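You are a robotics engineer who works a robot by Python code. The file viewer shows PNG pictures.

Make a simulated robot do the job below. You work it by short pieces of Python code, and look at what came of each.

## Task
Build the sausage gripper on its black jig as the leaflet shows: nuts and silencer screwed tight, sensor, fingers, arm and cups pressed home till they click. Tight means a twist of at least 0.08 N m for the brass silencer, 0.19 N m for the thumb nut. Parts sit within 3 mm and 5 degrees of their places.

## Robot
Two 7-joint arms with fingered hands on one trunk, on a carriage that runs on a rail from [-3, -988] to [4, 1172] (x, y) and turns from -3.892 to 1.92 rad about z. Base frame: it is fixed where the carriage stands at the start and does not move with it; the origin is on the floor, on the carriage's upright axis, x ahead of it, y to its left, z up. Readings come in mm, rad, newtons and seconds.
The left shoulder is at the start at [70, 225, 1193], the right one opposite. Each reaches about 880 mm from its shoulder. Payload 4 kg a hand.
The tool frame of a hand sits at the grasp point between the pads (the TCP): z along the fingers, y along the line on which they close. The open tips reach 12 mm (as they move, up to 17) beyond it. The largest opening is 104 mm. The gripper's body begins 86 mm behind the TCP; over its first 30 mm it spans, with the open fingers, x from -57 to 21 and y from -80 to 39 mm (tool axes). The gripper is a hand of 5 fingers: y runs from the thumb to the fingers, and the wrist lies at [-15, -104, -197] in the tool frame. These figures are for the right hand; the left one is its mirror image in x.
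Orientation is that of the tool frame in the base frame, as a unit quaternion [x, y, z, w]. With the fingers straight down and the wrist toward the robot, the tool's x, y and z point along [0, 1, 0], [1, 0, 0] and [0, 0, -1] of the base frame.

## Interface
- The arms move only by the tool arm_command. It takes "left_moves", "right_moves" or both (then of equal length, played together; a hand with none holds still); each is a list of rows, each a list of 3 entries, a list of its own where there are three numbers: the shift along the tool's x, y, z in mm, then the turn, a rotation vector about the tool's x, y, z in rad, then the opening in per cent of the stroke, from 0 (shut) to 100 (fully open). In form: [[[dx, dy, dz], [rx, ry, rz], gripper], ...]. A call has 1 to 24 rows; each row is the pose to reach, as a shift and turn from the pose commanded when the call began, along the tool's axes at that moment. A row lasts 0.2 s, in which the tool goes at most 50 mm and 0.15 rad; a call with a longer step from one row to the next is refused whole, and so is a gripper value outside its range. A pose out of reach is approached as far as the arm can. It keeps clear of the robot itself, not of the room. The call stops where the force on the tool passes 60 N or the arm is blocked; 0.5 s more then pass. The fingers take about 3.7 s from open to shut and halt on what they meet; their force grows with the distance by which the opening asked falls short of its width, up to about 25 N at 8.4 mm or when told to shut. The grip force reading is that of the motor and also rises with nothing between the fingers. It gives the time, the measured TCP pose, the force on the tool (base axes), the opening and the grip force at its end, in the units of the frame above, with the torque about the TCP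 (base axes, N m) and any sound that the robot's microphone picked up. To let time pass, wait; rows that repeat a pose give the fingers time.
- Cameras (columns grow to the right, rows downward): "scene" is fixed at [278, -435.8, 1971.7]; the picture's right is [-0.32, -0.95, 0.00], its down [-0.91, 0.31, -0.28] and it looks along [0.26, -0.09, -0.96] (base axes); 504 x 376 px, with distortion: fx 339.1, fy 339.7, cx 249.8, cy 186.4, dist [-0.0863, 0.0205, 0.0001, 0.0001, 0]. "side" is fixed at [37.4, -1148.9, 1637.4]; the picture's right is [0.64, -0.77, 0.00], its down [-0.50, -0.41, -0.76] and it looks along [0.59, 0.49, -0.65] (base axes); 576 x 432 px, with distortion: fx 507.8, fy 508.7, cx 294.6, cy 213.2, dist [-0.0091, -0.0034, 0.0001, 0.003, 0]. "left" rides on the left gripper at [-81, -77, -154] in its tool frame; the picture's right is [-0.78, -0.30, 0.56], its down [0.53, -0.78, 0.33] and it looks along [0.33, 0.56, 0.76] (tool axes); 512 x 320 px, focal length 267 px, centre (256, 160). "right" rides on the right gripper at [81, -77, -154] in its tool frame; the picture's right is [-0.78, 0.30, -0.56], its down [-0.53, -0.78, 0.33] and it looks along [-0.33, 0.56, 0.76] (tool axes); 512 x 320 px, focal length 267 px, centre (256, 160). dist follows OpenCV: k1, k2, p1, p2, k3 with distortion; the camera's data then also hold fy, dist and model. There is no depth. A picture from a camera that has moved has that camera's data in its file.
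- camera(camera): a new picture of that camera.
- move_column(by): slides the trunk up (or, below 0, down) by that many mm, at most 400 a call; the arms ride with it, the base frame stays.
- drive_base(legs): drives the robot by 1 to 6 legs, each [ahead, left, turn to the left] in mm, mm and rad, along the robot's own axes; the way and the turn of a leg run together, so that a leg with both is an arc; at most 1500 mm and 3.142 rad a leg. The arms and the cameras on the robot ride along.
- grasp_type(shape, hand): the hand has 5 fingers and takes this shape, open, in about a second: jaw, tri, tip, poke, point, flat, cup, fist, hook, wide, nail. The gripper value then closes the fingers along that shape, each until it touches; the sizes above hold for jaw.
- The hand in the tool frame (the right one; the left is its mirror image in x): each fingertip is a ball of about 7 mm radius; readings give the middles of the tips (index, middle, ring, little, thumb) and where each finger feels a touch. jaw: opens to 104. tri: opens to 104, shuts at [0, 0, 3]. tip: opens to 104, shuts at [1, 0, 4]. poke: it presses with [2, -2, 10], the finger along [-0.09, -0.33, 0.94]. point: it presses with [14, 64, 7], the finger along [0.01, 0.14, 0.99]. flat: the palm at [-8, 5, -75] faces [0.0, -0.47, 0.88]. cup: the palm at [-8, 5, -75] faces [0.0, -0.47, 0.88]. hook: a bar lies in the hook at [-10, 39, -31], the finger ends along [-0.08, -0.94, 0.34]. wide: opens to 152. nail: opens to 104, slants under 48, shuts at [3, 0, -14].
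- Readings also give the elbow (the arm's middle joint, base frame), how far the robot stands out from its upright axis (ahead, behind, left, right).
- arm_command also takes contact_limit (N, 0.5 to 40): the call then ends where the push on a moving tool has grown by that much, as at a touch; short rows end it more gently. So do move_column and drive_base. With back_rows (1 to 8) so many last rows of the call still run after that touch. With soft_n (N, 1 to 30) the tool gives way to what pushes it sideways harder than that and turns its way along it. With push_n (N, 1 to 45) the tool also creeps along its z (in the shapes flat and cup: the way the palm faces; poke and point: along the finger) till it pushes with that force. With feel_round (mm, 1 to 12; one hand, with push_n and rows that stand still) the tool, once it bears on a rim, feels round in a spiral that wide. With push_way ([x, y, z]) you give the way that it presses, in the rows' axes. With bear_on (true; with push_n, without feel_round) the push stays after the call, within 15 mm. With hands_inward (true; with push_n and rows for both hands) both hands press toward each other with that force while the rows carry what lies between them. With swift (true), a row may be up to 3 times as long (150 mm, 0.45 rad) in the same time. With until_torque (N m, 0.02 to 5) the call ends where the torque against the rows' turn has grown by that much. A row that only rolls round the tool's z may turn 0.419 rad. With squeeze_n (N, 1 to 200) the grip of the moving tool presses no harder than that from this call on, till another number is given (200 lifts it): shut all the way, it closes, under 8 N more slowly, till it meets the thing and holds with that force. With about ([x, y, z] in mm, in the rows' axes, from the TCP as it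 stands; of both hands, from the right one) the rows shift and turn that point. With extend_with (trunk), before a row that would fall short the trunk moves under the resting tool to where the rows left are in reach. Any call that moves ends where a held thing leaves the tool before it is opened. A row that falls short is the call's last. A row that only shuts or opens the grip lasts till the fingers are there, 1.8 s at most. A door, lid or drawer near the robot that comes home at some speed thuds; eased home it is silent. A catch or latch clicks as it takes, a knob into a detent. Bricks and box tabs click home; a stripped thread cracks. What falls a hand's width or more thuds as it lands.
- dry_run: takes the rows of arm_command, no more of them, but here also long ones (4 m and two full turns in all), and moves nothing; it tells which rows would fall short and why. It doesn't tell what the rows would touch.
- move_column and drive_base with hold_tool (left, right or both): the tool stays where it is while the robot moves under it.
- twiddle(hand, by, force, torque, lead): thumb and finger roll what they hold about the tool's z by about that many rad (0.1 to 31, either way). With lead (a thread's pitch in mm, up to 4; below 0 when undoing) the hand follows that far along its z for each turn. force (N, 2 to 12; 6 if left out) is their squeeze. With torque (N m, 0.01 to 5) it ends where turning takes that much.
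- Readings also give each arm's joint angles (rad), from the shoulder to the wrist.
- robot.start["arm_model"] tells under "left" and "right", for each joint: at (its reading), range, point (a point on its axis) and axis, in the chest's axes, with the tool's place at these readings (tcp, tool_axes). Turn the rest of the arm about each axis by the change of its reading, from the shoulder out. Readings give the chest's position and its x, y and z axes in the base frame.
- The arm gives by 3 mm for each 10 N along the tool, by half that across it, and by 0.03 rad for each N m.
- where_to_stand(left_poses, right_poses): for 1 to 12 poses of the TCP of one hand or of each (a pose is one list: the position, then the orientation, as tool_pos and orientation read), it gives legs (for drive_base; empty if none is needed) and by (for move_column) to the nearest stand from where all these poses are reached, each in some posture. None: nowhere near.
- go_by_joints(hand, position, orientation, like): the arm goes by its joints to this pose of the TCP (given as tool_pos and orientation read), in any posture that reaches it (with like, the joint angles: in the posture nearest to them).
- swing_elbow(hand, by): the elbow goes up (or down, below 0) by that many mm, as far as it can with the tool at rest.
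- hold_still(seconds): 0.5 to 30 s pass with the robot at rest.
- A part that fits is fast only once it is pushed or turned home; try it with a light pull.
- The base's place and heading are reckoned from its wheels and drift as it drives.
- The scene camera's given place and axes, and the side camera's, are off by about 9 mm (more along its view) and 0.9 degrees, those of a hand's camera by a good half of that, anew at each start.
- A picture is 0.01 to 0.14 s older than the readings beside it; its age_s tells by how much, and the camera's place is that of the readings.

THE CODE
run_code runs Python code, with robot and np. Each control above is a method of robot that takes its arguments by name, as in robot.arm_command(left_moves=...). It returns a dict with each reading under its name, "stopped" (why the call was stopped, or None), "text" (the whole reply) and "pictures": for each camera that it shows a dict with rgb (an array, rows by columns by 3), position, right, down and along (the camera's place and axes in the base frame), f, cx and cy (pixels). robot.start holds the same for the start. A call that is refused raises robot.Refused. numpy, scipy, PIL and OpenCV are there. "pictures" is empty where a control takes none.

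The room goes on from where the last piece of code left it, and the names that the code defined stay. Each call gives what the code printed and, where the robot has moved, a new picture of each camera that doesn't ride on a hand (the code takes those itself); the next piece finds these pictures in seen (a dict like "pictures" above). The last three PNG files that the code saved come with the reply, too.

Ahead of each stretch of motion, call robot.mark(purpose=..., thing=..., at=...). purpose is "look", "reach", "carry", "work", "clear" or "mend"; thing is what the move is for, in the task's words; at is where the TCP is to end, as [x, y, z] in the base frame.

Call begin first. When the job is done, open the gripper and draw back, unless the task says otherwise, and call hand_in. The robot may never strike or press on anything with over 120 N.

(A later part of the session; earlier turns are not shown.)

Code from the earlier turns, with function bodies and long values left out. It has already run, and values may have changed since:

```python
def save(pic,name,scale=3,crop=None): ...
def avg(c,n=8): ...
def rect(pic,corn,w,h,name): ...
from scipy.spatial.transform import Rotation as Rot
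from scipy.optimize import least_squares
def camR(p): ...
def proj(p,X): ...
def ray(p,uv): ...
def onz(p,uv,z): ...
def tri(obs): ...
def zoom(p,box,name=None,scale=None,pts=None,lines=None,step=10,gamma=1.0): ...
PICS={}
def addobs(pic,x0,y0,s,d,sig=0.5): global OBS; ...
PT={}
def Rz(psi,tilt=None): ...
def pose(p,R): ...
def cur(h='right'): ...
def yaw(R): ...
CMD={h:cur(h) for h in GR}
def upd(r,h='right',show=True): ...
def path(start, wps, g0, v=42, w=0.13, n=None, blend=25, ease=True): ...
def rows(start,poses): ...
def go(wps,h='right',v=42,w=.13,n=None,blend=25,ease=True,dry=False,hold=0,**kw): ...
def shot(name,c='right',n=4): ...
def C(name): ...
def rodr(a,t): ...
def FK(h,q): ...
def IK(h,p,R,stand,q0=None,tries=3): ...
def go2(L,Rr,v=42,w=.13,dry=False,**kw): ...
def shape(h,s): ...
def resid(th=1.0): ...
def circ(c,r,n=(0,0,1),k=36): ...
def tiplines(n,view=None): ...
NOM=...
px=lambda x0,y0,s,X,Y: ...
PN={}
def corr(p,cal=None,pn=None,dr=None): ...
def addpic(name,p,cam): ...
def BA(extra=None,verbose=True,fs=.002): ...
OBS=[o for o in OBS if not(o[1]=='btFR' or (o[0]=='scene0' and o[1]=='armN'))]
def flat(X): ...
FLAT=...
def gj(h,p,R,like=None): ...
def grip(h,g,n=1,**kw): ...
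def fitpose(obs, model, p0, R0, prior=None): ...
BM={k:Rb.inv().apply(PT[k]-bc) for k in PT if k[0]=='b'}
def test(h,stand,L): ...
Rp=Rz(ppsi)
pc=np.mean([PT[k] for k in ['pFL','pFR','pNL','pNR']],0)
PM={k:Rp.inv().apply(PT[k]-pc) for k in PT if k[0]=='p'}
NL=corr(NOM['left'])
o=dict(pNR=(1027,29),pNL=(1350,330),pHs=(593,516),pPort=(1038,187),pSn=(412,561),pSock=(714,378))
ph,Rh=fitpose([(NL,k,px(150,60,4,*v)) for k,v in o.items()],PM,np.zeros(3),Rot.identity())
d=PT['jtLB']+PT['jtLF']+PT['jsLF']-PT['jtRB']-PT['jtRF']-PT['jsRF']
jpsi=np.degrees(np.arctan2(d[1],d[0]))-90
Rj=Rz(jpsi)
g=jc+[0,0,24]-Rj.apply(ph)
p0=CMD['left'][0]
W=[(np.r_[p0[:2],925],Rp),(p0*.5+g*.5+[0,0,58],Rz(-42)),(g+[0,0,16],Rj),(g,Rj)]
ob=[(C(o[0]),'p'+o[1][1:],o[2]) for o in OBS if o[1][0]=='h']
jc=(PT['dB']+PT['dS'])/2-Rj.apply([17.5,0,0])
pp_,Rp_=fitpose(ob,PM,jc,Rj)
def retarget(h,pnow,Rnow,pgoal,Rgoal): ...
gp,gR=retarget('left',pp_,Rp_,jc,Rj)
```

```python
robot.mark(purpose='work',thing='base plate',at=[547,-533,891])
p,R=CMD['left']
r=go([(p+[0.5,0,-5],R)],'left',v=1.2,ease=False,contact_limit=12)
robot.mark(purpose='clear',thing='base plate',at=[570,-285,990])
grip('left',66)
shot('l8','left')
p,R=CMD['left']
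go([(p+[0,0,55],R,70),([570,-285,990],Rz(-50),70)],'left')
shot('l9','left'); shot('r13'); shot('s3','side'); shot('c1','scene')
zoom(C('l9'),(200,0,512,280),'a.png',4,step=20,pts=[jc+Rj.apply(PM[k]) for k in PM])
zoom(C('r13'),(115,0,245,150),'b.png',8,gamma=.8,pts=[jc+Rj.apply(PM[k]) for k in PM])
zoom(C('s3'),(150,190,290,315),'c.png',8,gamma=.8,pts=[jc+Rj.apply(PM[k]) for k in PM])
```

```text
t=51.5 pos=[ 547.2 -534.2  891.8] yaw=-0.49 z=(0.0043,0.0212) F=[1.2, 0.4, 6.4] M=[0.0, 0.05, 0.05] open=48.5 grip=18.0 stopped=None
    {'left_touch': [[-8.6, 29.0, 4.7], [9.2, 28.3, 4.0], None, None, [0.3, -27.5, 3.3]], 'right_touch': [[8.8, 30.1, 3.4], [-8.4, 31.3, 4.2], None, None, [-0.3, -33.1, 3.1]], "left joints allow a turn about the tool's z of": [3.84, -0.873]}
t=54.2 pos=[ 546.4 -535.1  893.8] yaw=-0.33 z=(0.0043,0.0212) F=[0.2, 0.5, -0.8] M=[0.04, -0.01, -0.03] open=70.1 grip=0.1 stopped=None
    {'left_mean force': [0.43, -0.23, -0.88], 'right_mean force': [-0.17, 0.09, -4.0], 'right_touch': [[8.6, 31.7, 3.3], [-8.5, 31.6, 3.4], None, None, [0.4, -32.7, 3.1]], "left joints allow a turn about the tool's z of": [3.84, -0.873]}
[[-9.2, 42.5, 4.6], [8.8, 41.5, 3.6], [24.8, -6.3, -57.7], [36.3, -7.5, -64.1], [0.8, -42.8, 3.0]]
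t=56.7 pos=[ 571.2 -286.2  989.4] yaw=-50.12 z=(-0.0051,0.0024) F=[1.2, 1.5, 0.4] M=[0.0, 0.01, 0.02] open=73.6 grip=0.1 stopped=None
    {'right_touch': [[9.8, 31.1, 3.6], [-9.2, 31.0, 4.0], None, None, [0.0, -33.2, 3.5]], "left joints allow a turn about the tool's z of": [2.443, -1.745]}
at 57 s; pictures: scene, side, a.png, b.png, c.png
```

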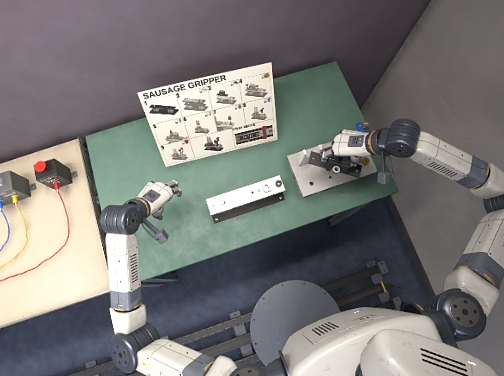

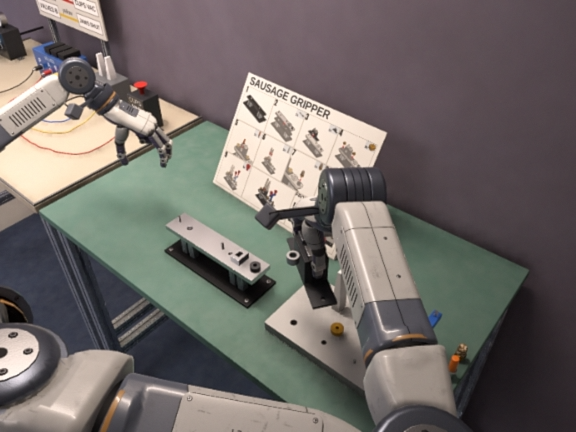

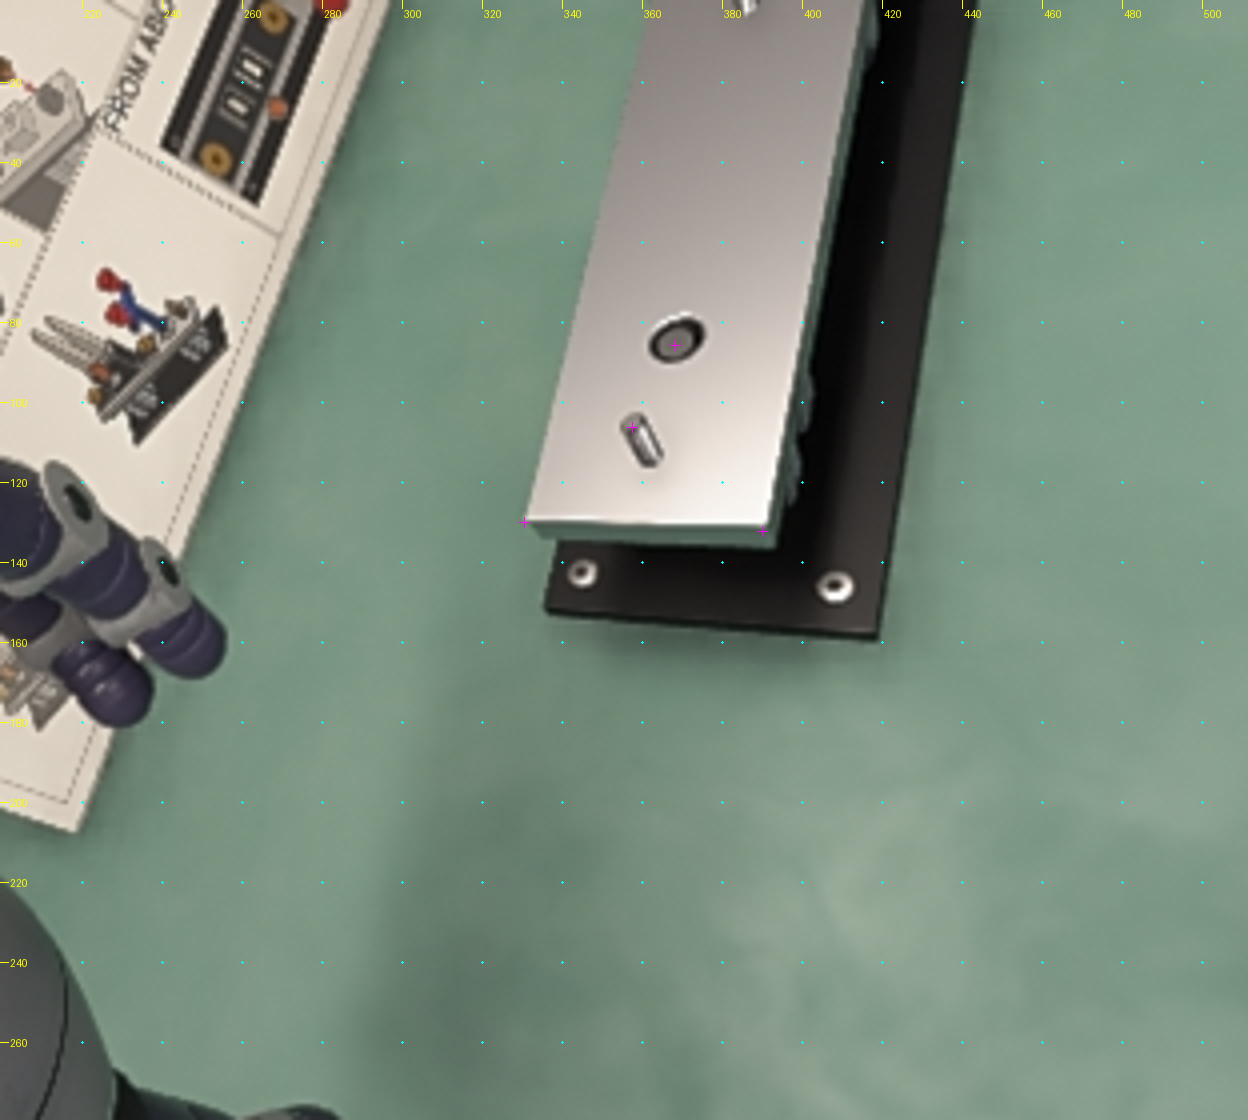

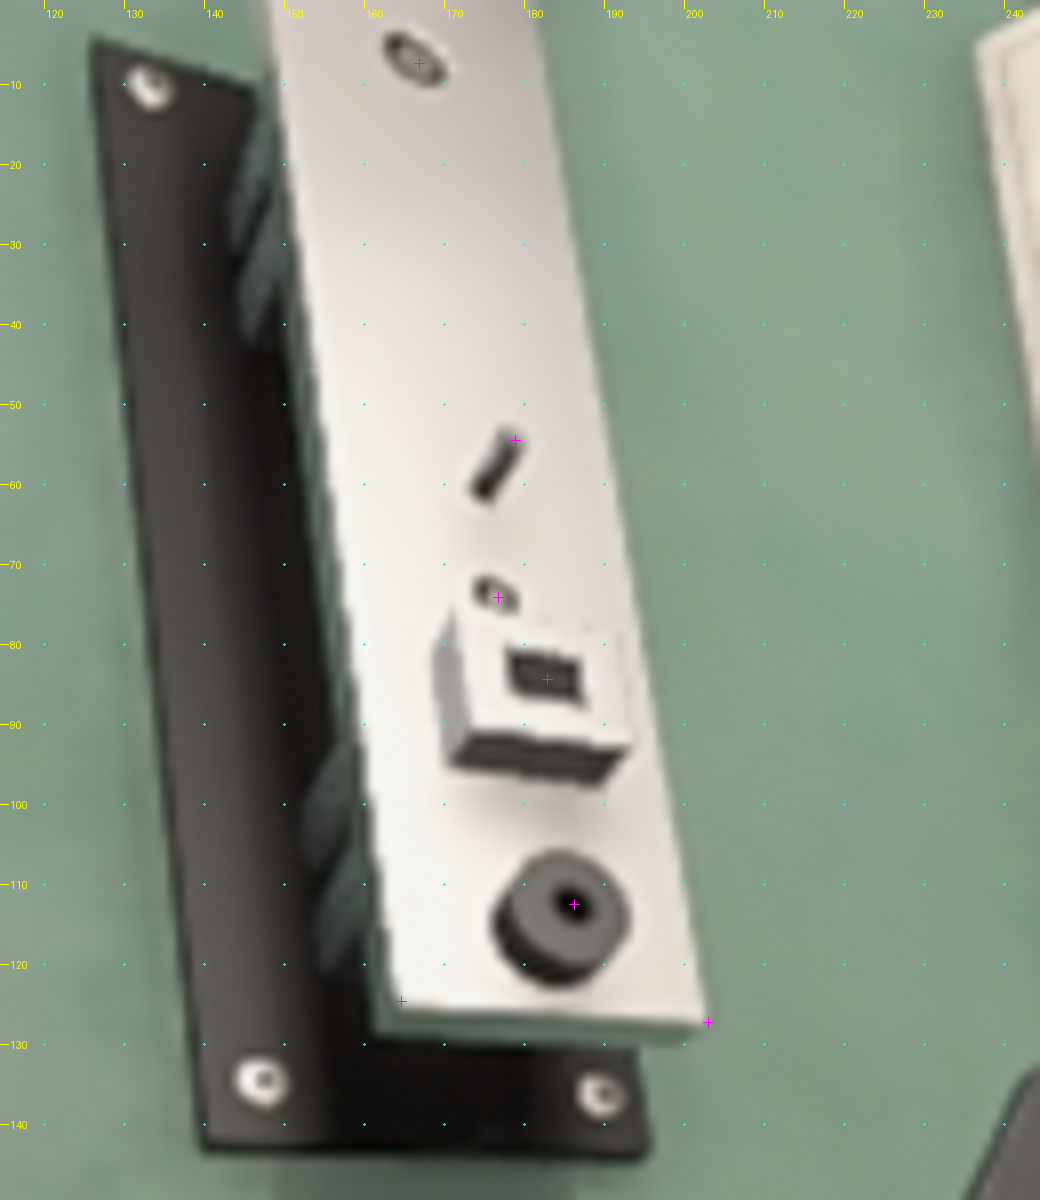

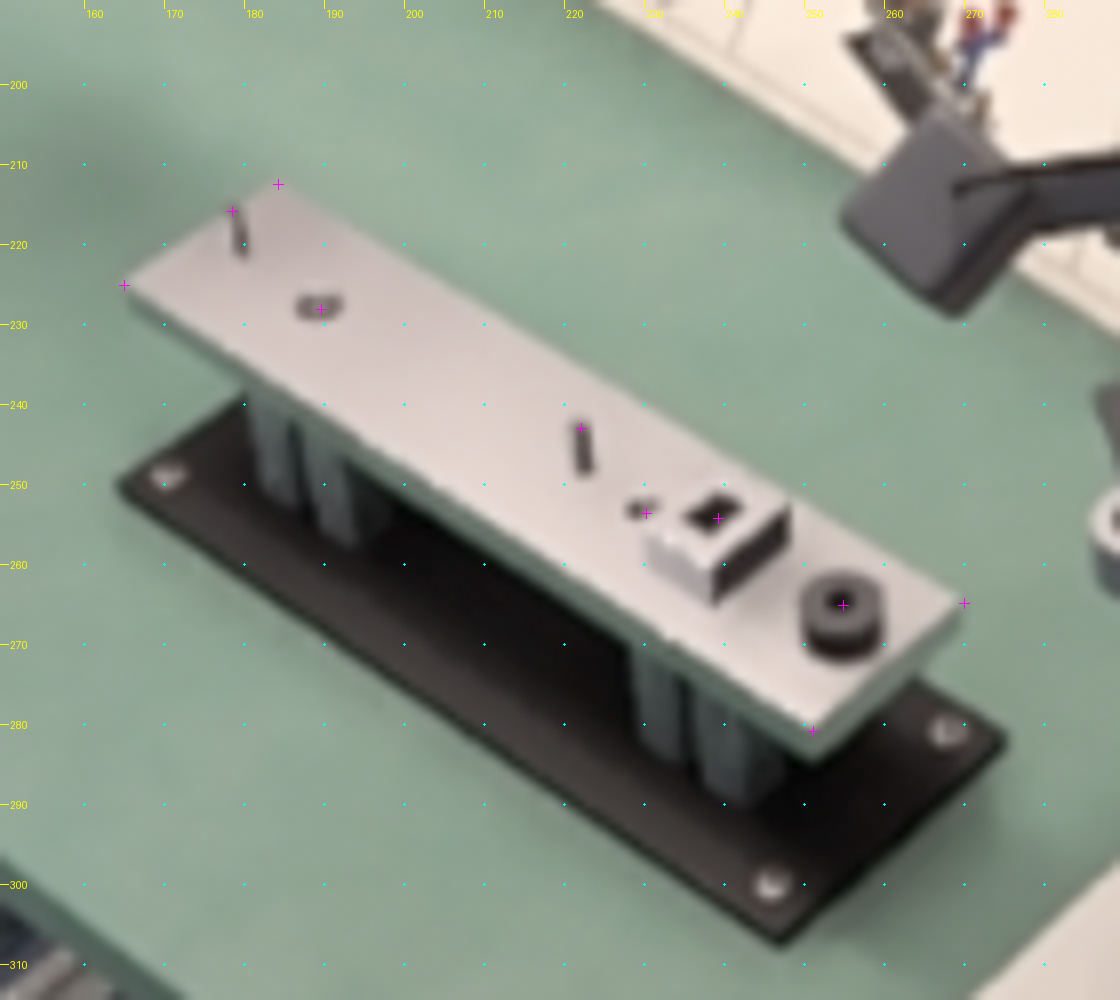

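```python
addobs('l9',200,0,4,dict(qFR=(524,520),qFL=(767,525),qHb=(677,339),qSf=(632,423),jsLF=(835,585),jbLF=(879,635),lBL=(78,833)),.45)
addobs('r13',115,0,8,dict(jsRF=(263,1080),jsLF=(153,85),jbLF=(92,37),jbRF=(201,1139),qHb=(415,59),qHs=(496,593),qSn=(511,437),qSock=(545,678),qPort=(572,904),qNL=(395,1002),qNR=(708,1022)),.4)
addobs('s3',150,190,8,dict(qFL=(121,286),qFR=(279,181),qHb=(319,306),qSf=(236,211),qSn=(581,426),qSock=(713,513),qPort=(841,601),qNR=(963,599),qNL=(813,729)),.4)
addobs('l7',150,60,4,dict(jsRF=(1258,562),jbRF=(1396,592),qNR=(1026,33),qNL=(1345,334),qHs=(592,516),qPort=(1036,190),qSock=(713,380)),.45)
FLAT.append((['qFL','qFR','qNL','qNR','qHb','qHs'],.3))
BA(flat,('q','d'))
jc,Rj=fitpose([(C(o[0]),'p'+o[1][1:],o[2]) for o in OBS if o[1][0]=='q'],PM,jc,Rj,prior=[9,9,9,.01,.01,9]); jpsi=yaw(Rj); Rj=Rz(jpsi)
J=lambda x,y=0,z=0: jc+Rj.apply([x,y,-z])
print(jc,jpsi,J(113),J(-23))
N=corr(NOM['right'])
o8=dict(bNL=(134,1155),bFL=(632,73),bHn=(339,1105),bRing=(513,396),btNL=(546,684),bbNL=(345,732),bT2=(939,315))
bh,Rbh=fitpose([(N,k,px(140,120,6,*v)) for k,v in o8.items()],BM,np.zeros(3),Rot.identity())
RB=Rz(jpsi+90); bgoal=J(45,0,4); g=bgoal-RB.apply(bh); print(g)
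robot.mark(purpose='carry',thing='gripper body',at=[float(v) for v in g])
W=[([530,-690,1040],Rz(72)),(g+[0,0,62],RB),(g+[0,0,28],RB)]
go(W,v=32,dry=True); r=go(W,v=32,blend=20)
shot('l10','left'); shot('r14'); shot('s4','side')
qq=[PT[k] for k in PT if k[0] in 'qj']
zoom(C('l10'),(290,0,450,170),'a.png',7,gamma=.7,pts=qq)
zoom(C('r14'),(90,90,320,320),'b.png',5,gamma=.7,pts=qq)
zoom(C('s4'),(150,160,290,315),'c.png',7,gamma=.7,pts=qq)
```

```text
scene [ -2.4    0.16  -4.28   3.12 -13.22  -5.79  -0.14]
side [ -0.48  -3.97   9.64  -1.96 -12.33  -6.44  -0.08]
left [  1.31   0.34  17.14 -12.93  -4.93   8.05   1.21]
right [ 2.24 -1.89 -8.51 11.29 -4.23 -0.59 -0.1 ]
rms 0.47627779899453276 cost 84.45608234645567 {0: array([ 0.83, -0.53, -0.31])}
dB [ 548.6 -444.4  888.8]; dS [ 548.2 -569.3  888.8]; qFR [ 577.  -395.6  891.2]; qFL [ 520.2 -395.3  891.2]; qHb [ 548.  -445.4  891.4]; qSf [ 548.9 -412.9  907.9]; qHs [ 547.6 -569.2  891.2]; qSn [ 546.5 -549.3  910. ]; qSock [ 547.2 -596.7  906.8]; qPort [ 547.  -639.7  903.4]; qNL [ 518.9 -654.3  891.1]; qNR [ 575.1 -654.7  891.2]
fit shift [-0.67 -0.26  1.98] rot deg [0.   0.   0.01] rms 0.3
[ 547.79 -524.67  891.35] -0.3200085721724954 [ 548.42 -411.67  891.35] [ 547.66 -547.66  891.35]
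fit shift [-0.57 -0.53 31.76] rot deg [-0.07  0.54  0.56] rms 0.47
[ 547.47 -479.13  927.11]
13 rows: every row is in reach
right fingertips at the last pose, as now bent (base frame): [[539.0, -443.0, 951.0], [557.0, -443.0, 951.0], [573.0, -482.0, 1020.0], [585.0, -484.0, 1026.0], [548.0, -516.0, 952.0]]
t=60.0 pos=[ 548.5 -477.7  954.6] yaw=89.54 z=(0.0000,0.0020) F=[-0.3, -0.5, -4.5] M=[-0.02, -0.03, -0.02] open=52.8 grip=24.5 stopped=None
    {'right_touch': [[8.9, 30.7, 3.5], [-9.7, 30.7, 4.5], None, None, [-0.3, -33.2, 2.8]], "right joints allow a turn about the tool's z of": [2.618, -1.047]}
at 60 s; pictures: scene, side, a.png, b.png, c.png
```

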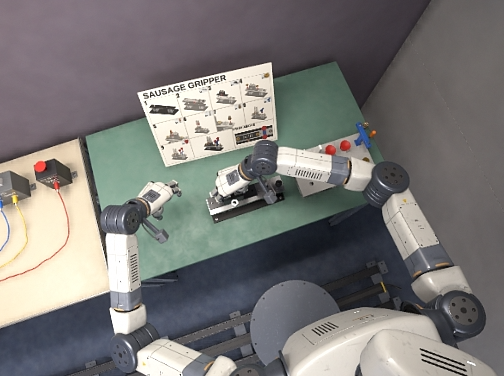

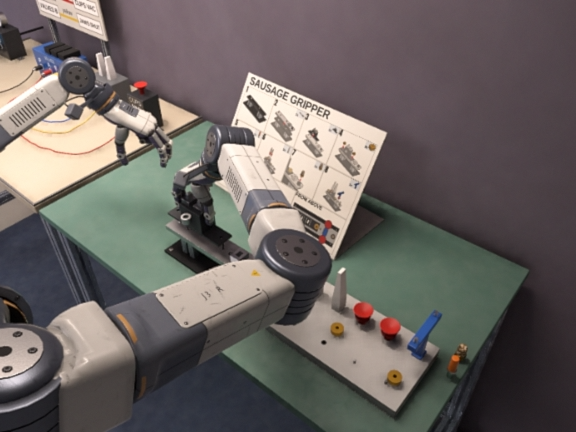

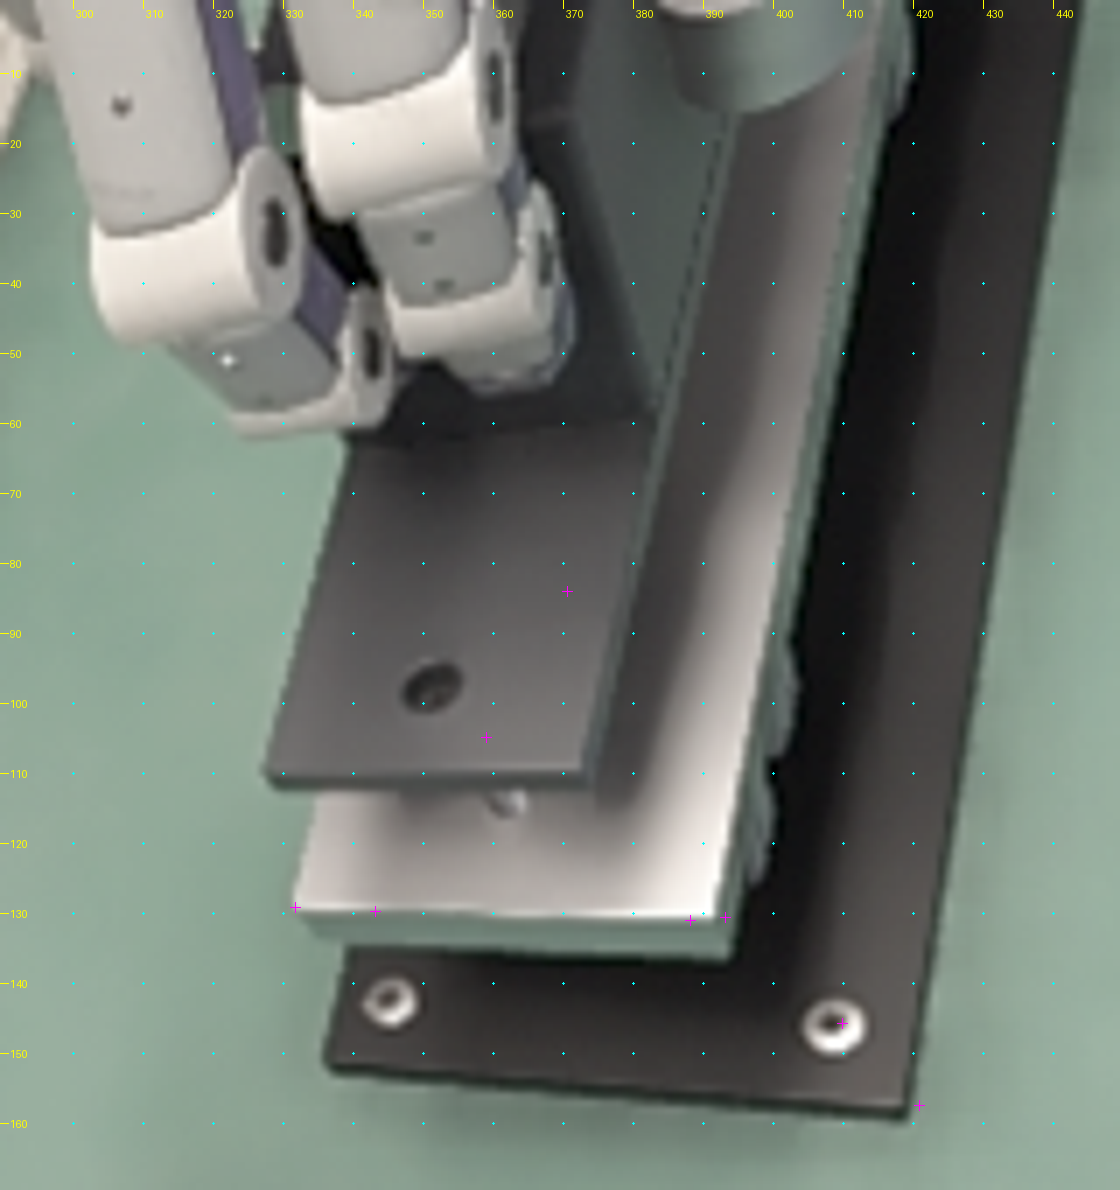

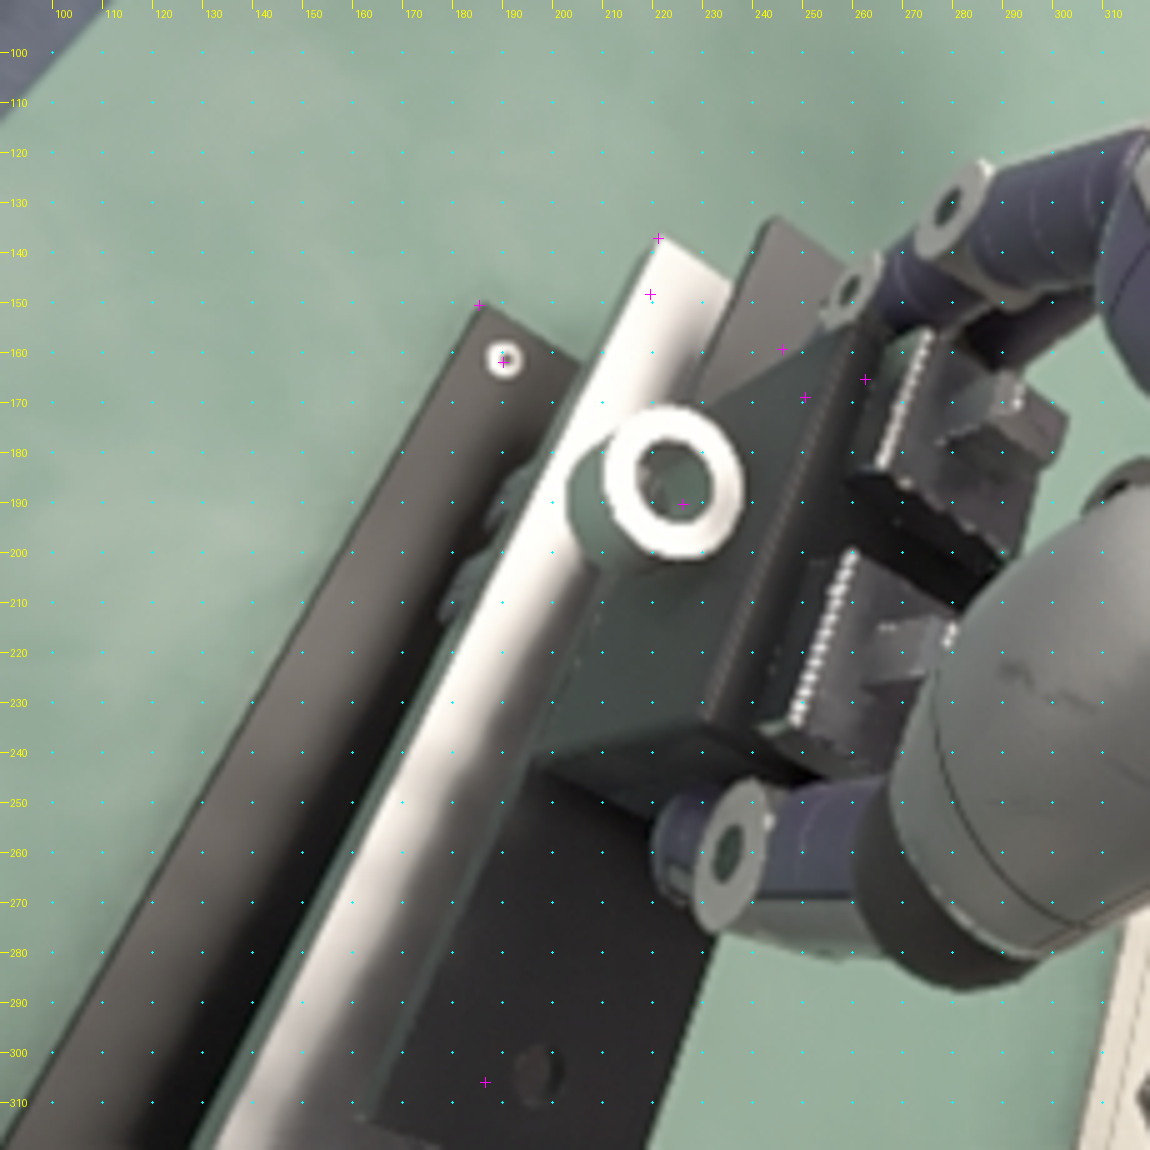

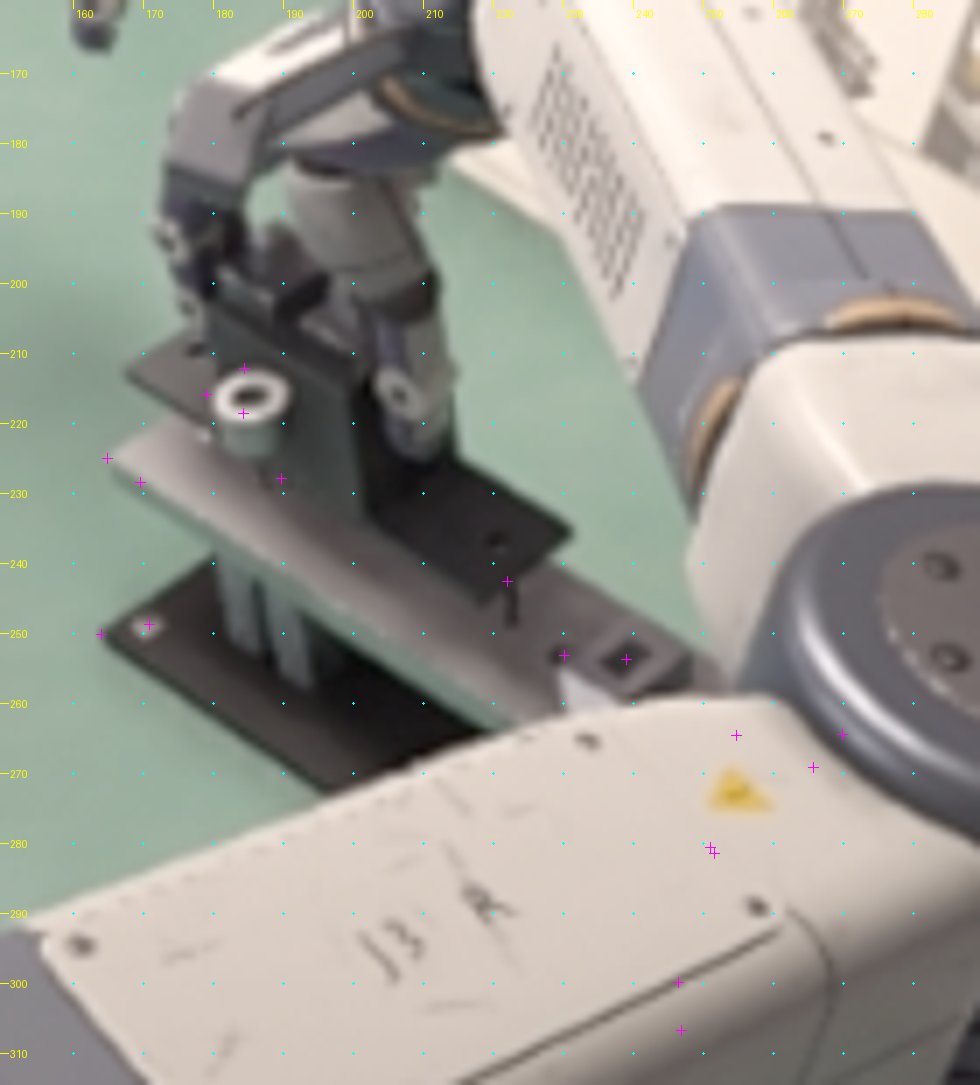

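```python
def lres(q,X,uv):
    X=np.array(X,float)
    if X.ndim==1: return proj(q,X)-uv
    a,b=proj(q,X); n=np.array([a[1]-b[1],b[0]-a[0]]); return np.array([(uv-a)@n/np.linalg.norm(n)])
def reg(name,z,L,sig=.4):
    p=PICS[name]
    def f(x):
        q=corr(p,pn={name:x*[1,1,1,1e-3,1e-3,1e-3]})
        return np.concatenate([lres(q,X,px(*z,*v))/sig for X,v in L]+[x/[.9,.9,.9,2,2,2]])
    s=least_squares(f,np.zeros(6)); PN[name]=s.x*[1,1,1,1e-3,1e-3,1e-3]; print('reg',name,s.x,'res',s.fun[:-6]*sig)
reg('l10',(290,0,7),[(J(130,28),(294,908)),(J(130,-28),(717,917)),(J(80),(555,593))])
reg('r14',(90,90,5),[(J(130,-28),(661,235)),(PT['jbLF'],(483,300)),([J(100,-28),J(-30,-28)],(216,1148))])
BM.update(bHn=np.array([0,-68,0.]),bHf=np.array([0,68,0.]),bNL=np.array([20,-80,0.]),bNR=np.array([-20,-80,0.]),bFL=np.array([20,80,0.]),bFR=np.array([-20,80,0.]),bbFL=np.array([19,31,0.]))
ob=[(C('l10'),k,px(290,0,7,*v)) for k,v in dict(bHf=(433,688),bFR=(260,771),bFL=(583,769),btFL=(570,122)).items()]
ob+=[(C('r14'),k,px(90,90,5,*v)) for k,v in dict(bHn=(538,1075),bFL=(778,214),bRing=(674,481),bNL=(366,1118),btNL=(706,722)).items()]
ob+=[(C('s4'),k,px(150,160,7,*v)) for k,v in dict(bHn=(497,539),bHf=(195,349),bRing=(250,396),bFL=(121,371),bNR=(575,530)).items()]
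bp,bR=fitpose(ob,BM,bgoal,RB)
print(bp+bR.apply(BM['bHf'])-J(113),bp+bR.apply(BM['bHn'])-J(-23))
gp,gR=retarget('right',bp,bR,bgoal,RB); print(gp,yaw(gR),CMD['right'][0])
```

```text
reg l10 [ 0.36  0.48 -0.25  0.1  -0.78 -1.02] res [-0.22  0.   -0.24  0.2   0.55 -0.13]
reg r14 [-0.28  0.31 -0.34  1.32  0.35 -0.3 ] res [ 0.48 -0.33 -0.35  0.59 -0.17]
fit shift [ 1.27  0.5  27.37] rot deg [-0.12  0.04 -0.8 ] rms 0.58
[ 2.21  0.48 31.23] [ 0.32  0.51 31.52]
[ 546.18 -479.72  927.73] 90.47755994667601 [ 547.47 -479.13  955.11]
at 60 s; pictures: none, as the robot has not moved
```

```python
gp=gp+[0,0,0]; gR=Rz(90.4)
r=go([(gp+[0,0,22],gR),(gp+[0,0,-4],gR)],v=2.5,blend=1.5,contact_limit=8)
shot('l11','left'); shot('r15'); shot('s5','side')
zoom(C('l11'),(290,0,450,170),'a.png',7,gamma=.7)
zoom(C('r15'),(90,90,320,320),'b.png',5,gamma=.6)
zoom(C('s5'),(150,160,290,315),'c.png',7,gamma=.7)
```

```text
t=63.7 pos=[ 547.6 -478.2  928.3] yaw=90.46 z=(0.0020,0.0020) F=[0.0, 1.8, -1.8] M=[-0.01, -0.01, 0.02] open=52.8 grip=25.1 stopped=stopped in row 15 (right hand): the force on the tool changed by as much as was asked; the commanded pose now lies on the row's line, as far along as the tool got
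    {'right_touch': [[8.5, 31.4, 4.0], [-9.2, 31.0, 3.2], None, None, [0.0, -33.2, 3.7]], "right joints allow a turn about the tool's z of": [2.618, -0.873], 'stopped in row 15 (right hand)': "the force on the tool changed by as much as was asked; the commanded pose now lies on the row's line, as far along as the tool got"}
at 64 s; pictures: scene, side, a.png, b.png, c.png
```

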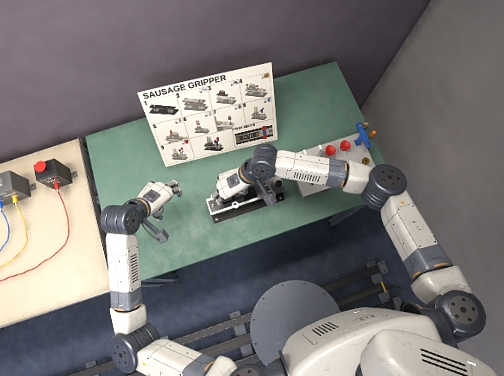

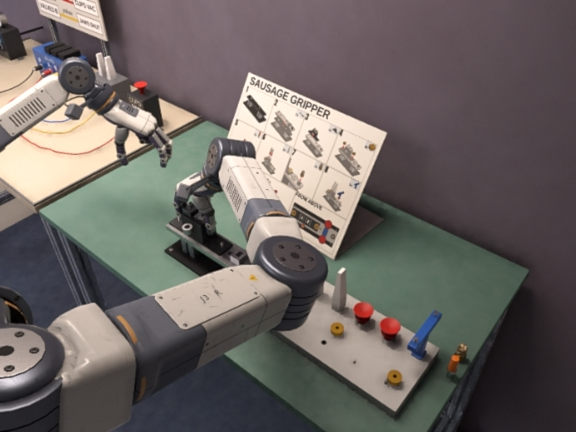

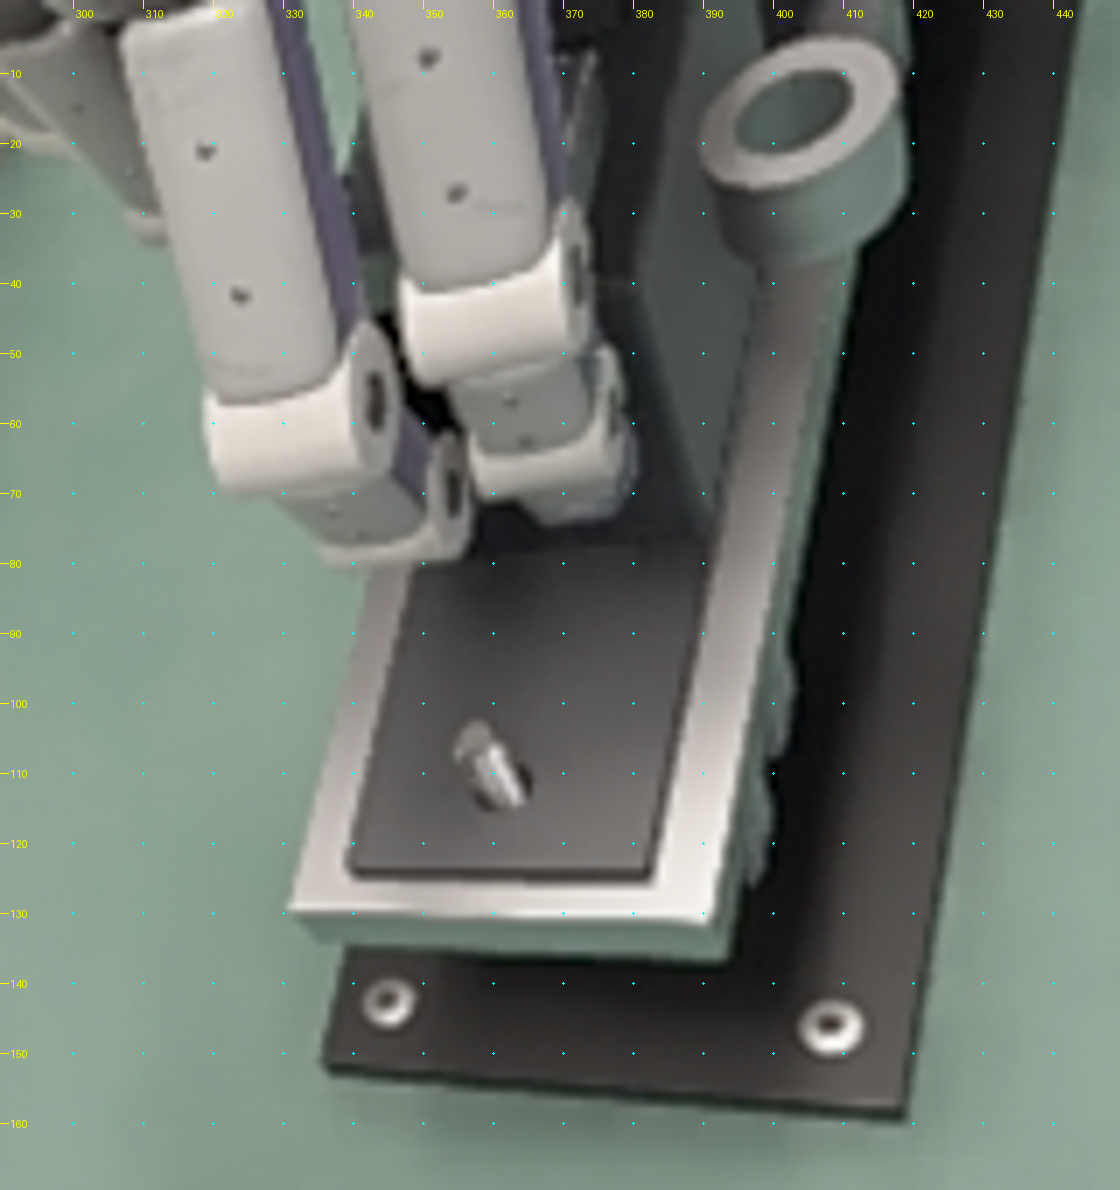

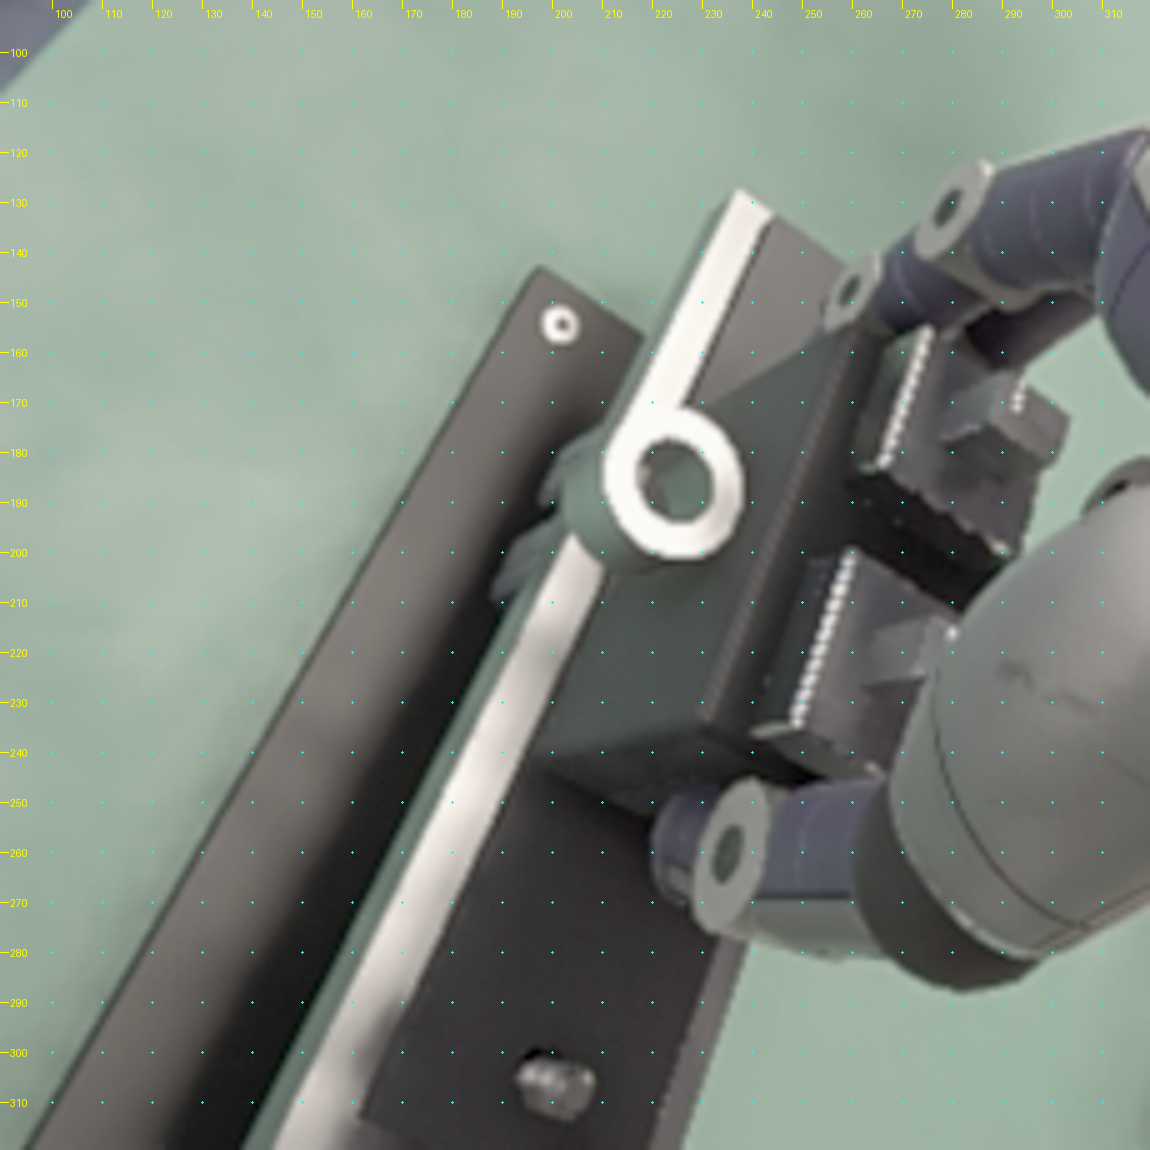

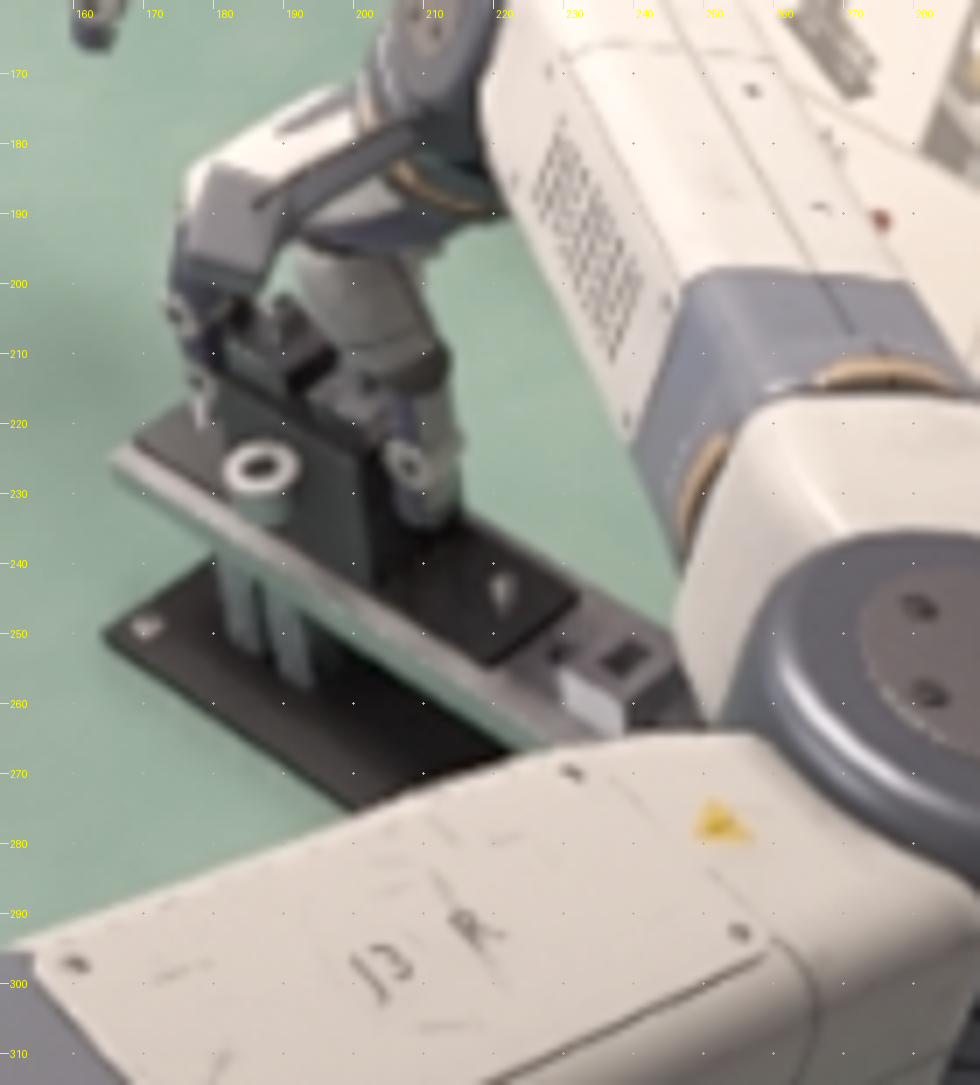

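```python
robot.mark(purpose='clear',thing='gripper body',at=[547,-479,995])
grip('right',72)
p,R=CMD['right']
n2=PT['nut2']
W=[(p+[0,0,70],Rz(90),75),([505,-720,1010],Rz(10),100),([n2[0]-8,n2[1]+15,950],Rz(-85),100)]
go(W,dry=True,w=.145)
```

```text
t=65.1 pos=[ 546.7 -479.1  927.9] yaw=90.46 z=(0.0020,0.0020) F=[-0.1, 0.2, 0.2] M=[0.02, -0.01, 0.0] open=74.4 grip=0.1 stopped=None
    {'left_mean force': [-0.1, 0.02, 0.11], 'right_mean force': [0.05, -0.06, -0.19], "right joints allow a turn about the tool's z of": [2.618, -0.873]}
[[9.3, 44.8, 4.7], [-9.3, 45.0, 4.0], [-24.5, -7.1, -55.5], [-36.6, -7.8, -64.0], [-0.8, -46.3, 2.7]]
25 rows: every row is in reach
right fingertips at the last pose, as now bent (base frame): [[536.0, -1002.0, 948.0], [518.0, -1004.0, 948.0], [498.0, -953.0, 1008.0], [486.0, -953.0, 1016.0], [519.0, -912.0, 948.0]]
at 65 s; pictures: scene, side
```

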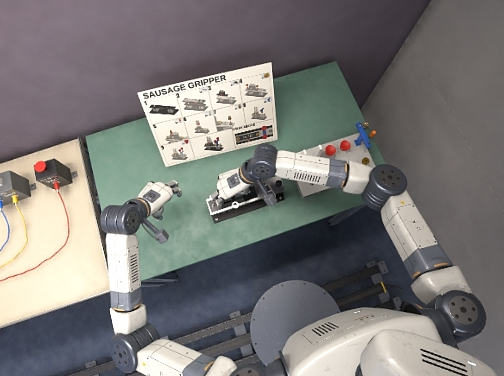

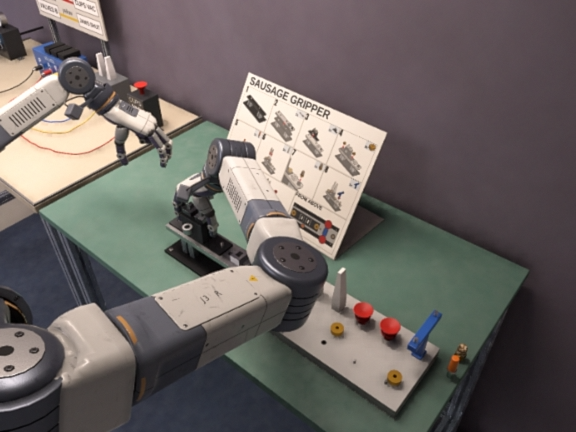

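```python
robot.mark(purpose='reach',thing='thumb nut',at=[float(n2[0]),float(n2[1]),856])
r=go([(p+[0,0,70],Rz(90),75),([495,-800,1005],Rz(-25),100)],w=.14); print(r['right_joint angles'])
shape('right','tip')
shot('r16'); shot('l12','left')
r=go([([n2[0]-8,n2[1]+10,935],Rz(-85),50)],w=.12); print(r['right_joint angles'],r['right_fingertips'])
shot('r17'); shot('s6','side')
tp=[PT[k] for k in ['yNL','yNR','yFL','yH1','yH2','nut1','nut2','f1','f2','cup1','cup2','armF','sens','sil']]
zoom(C('r16'),(0,0,400,320),'a.png',4,step=20,pts=tp)
zoom(C('r17'),(0,0,400,320),'b.png',4,step=20,pts=tp)
zoom(C('l12'),(290,0,450,170),'c.png',7,gamma=.7)
```

```text
t=69.2 pos=[ 493.  -799.9 1006. ] yaw=-25.16 z=(0.0011,-0.0017) F=[0.4, 0.1, -0.1] M=[0.01, -0.01, 0.03] open=98.7 grip=0.0 stopped=None
    {"right joints allow a turn about the tool's z of": [1.396, -4.363]}
[1.26, 0.873, -1.365, 2.21, 0.744, -1.749, 1.656]
t=70.1 pos=[ 493.1 -800.2 1006.4] yaw=-25.16 z=(0.0011,-0.0017) F=[0.5, 0.1, 0.2] M=[0.05, 0.01, 0.0] open=97.4 grip=0.1 stopped=None
[[0.1, 56.8, 3.0], [-9.0, -2.7, -44.0], [-24.9, -7.2, -55.1], [-35.6, -8.0, -62.8], [0.0, -60.9, 1.9]]
t=74.3 pos=[ 522.6 -964.6  934.5] yaw=-84.84 z=(-0.0040,-0.0002) F=[0.2, -0.5, 0.0] M=[0.0, -0.02, 0.01] open=50.4 grip=0.1 stopped=None
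    {"right joints allow a turn about the tool's z of": [0.873, -4.887]}
[1.114, 0.92, -1.307, 1.772, 0.784, -1.944, 2.215] [[-0.2, 32.4, 3.8], [-8.8, -3.5, -47.1], [-24.9, -7.2, -55.1], [-35.6, -8.0, -62.8], [0.3, -33.5, 2.6]]
at 74 s; pictures: scene, side, a.png, b.png, c.png
```

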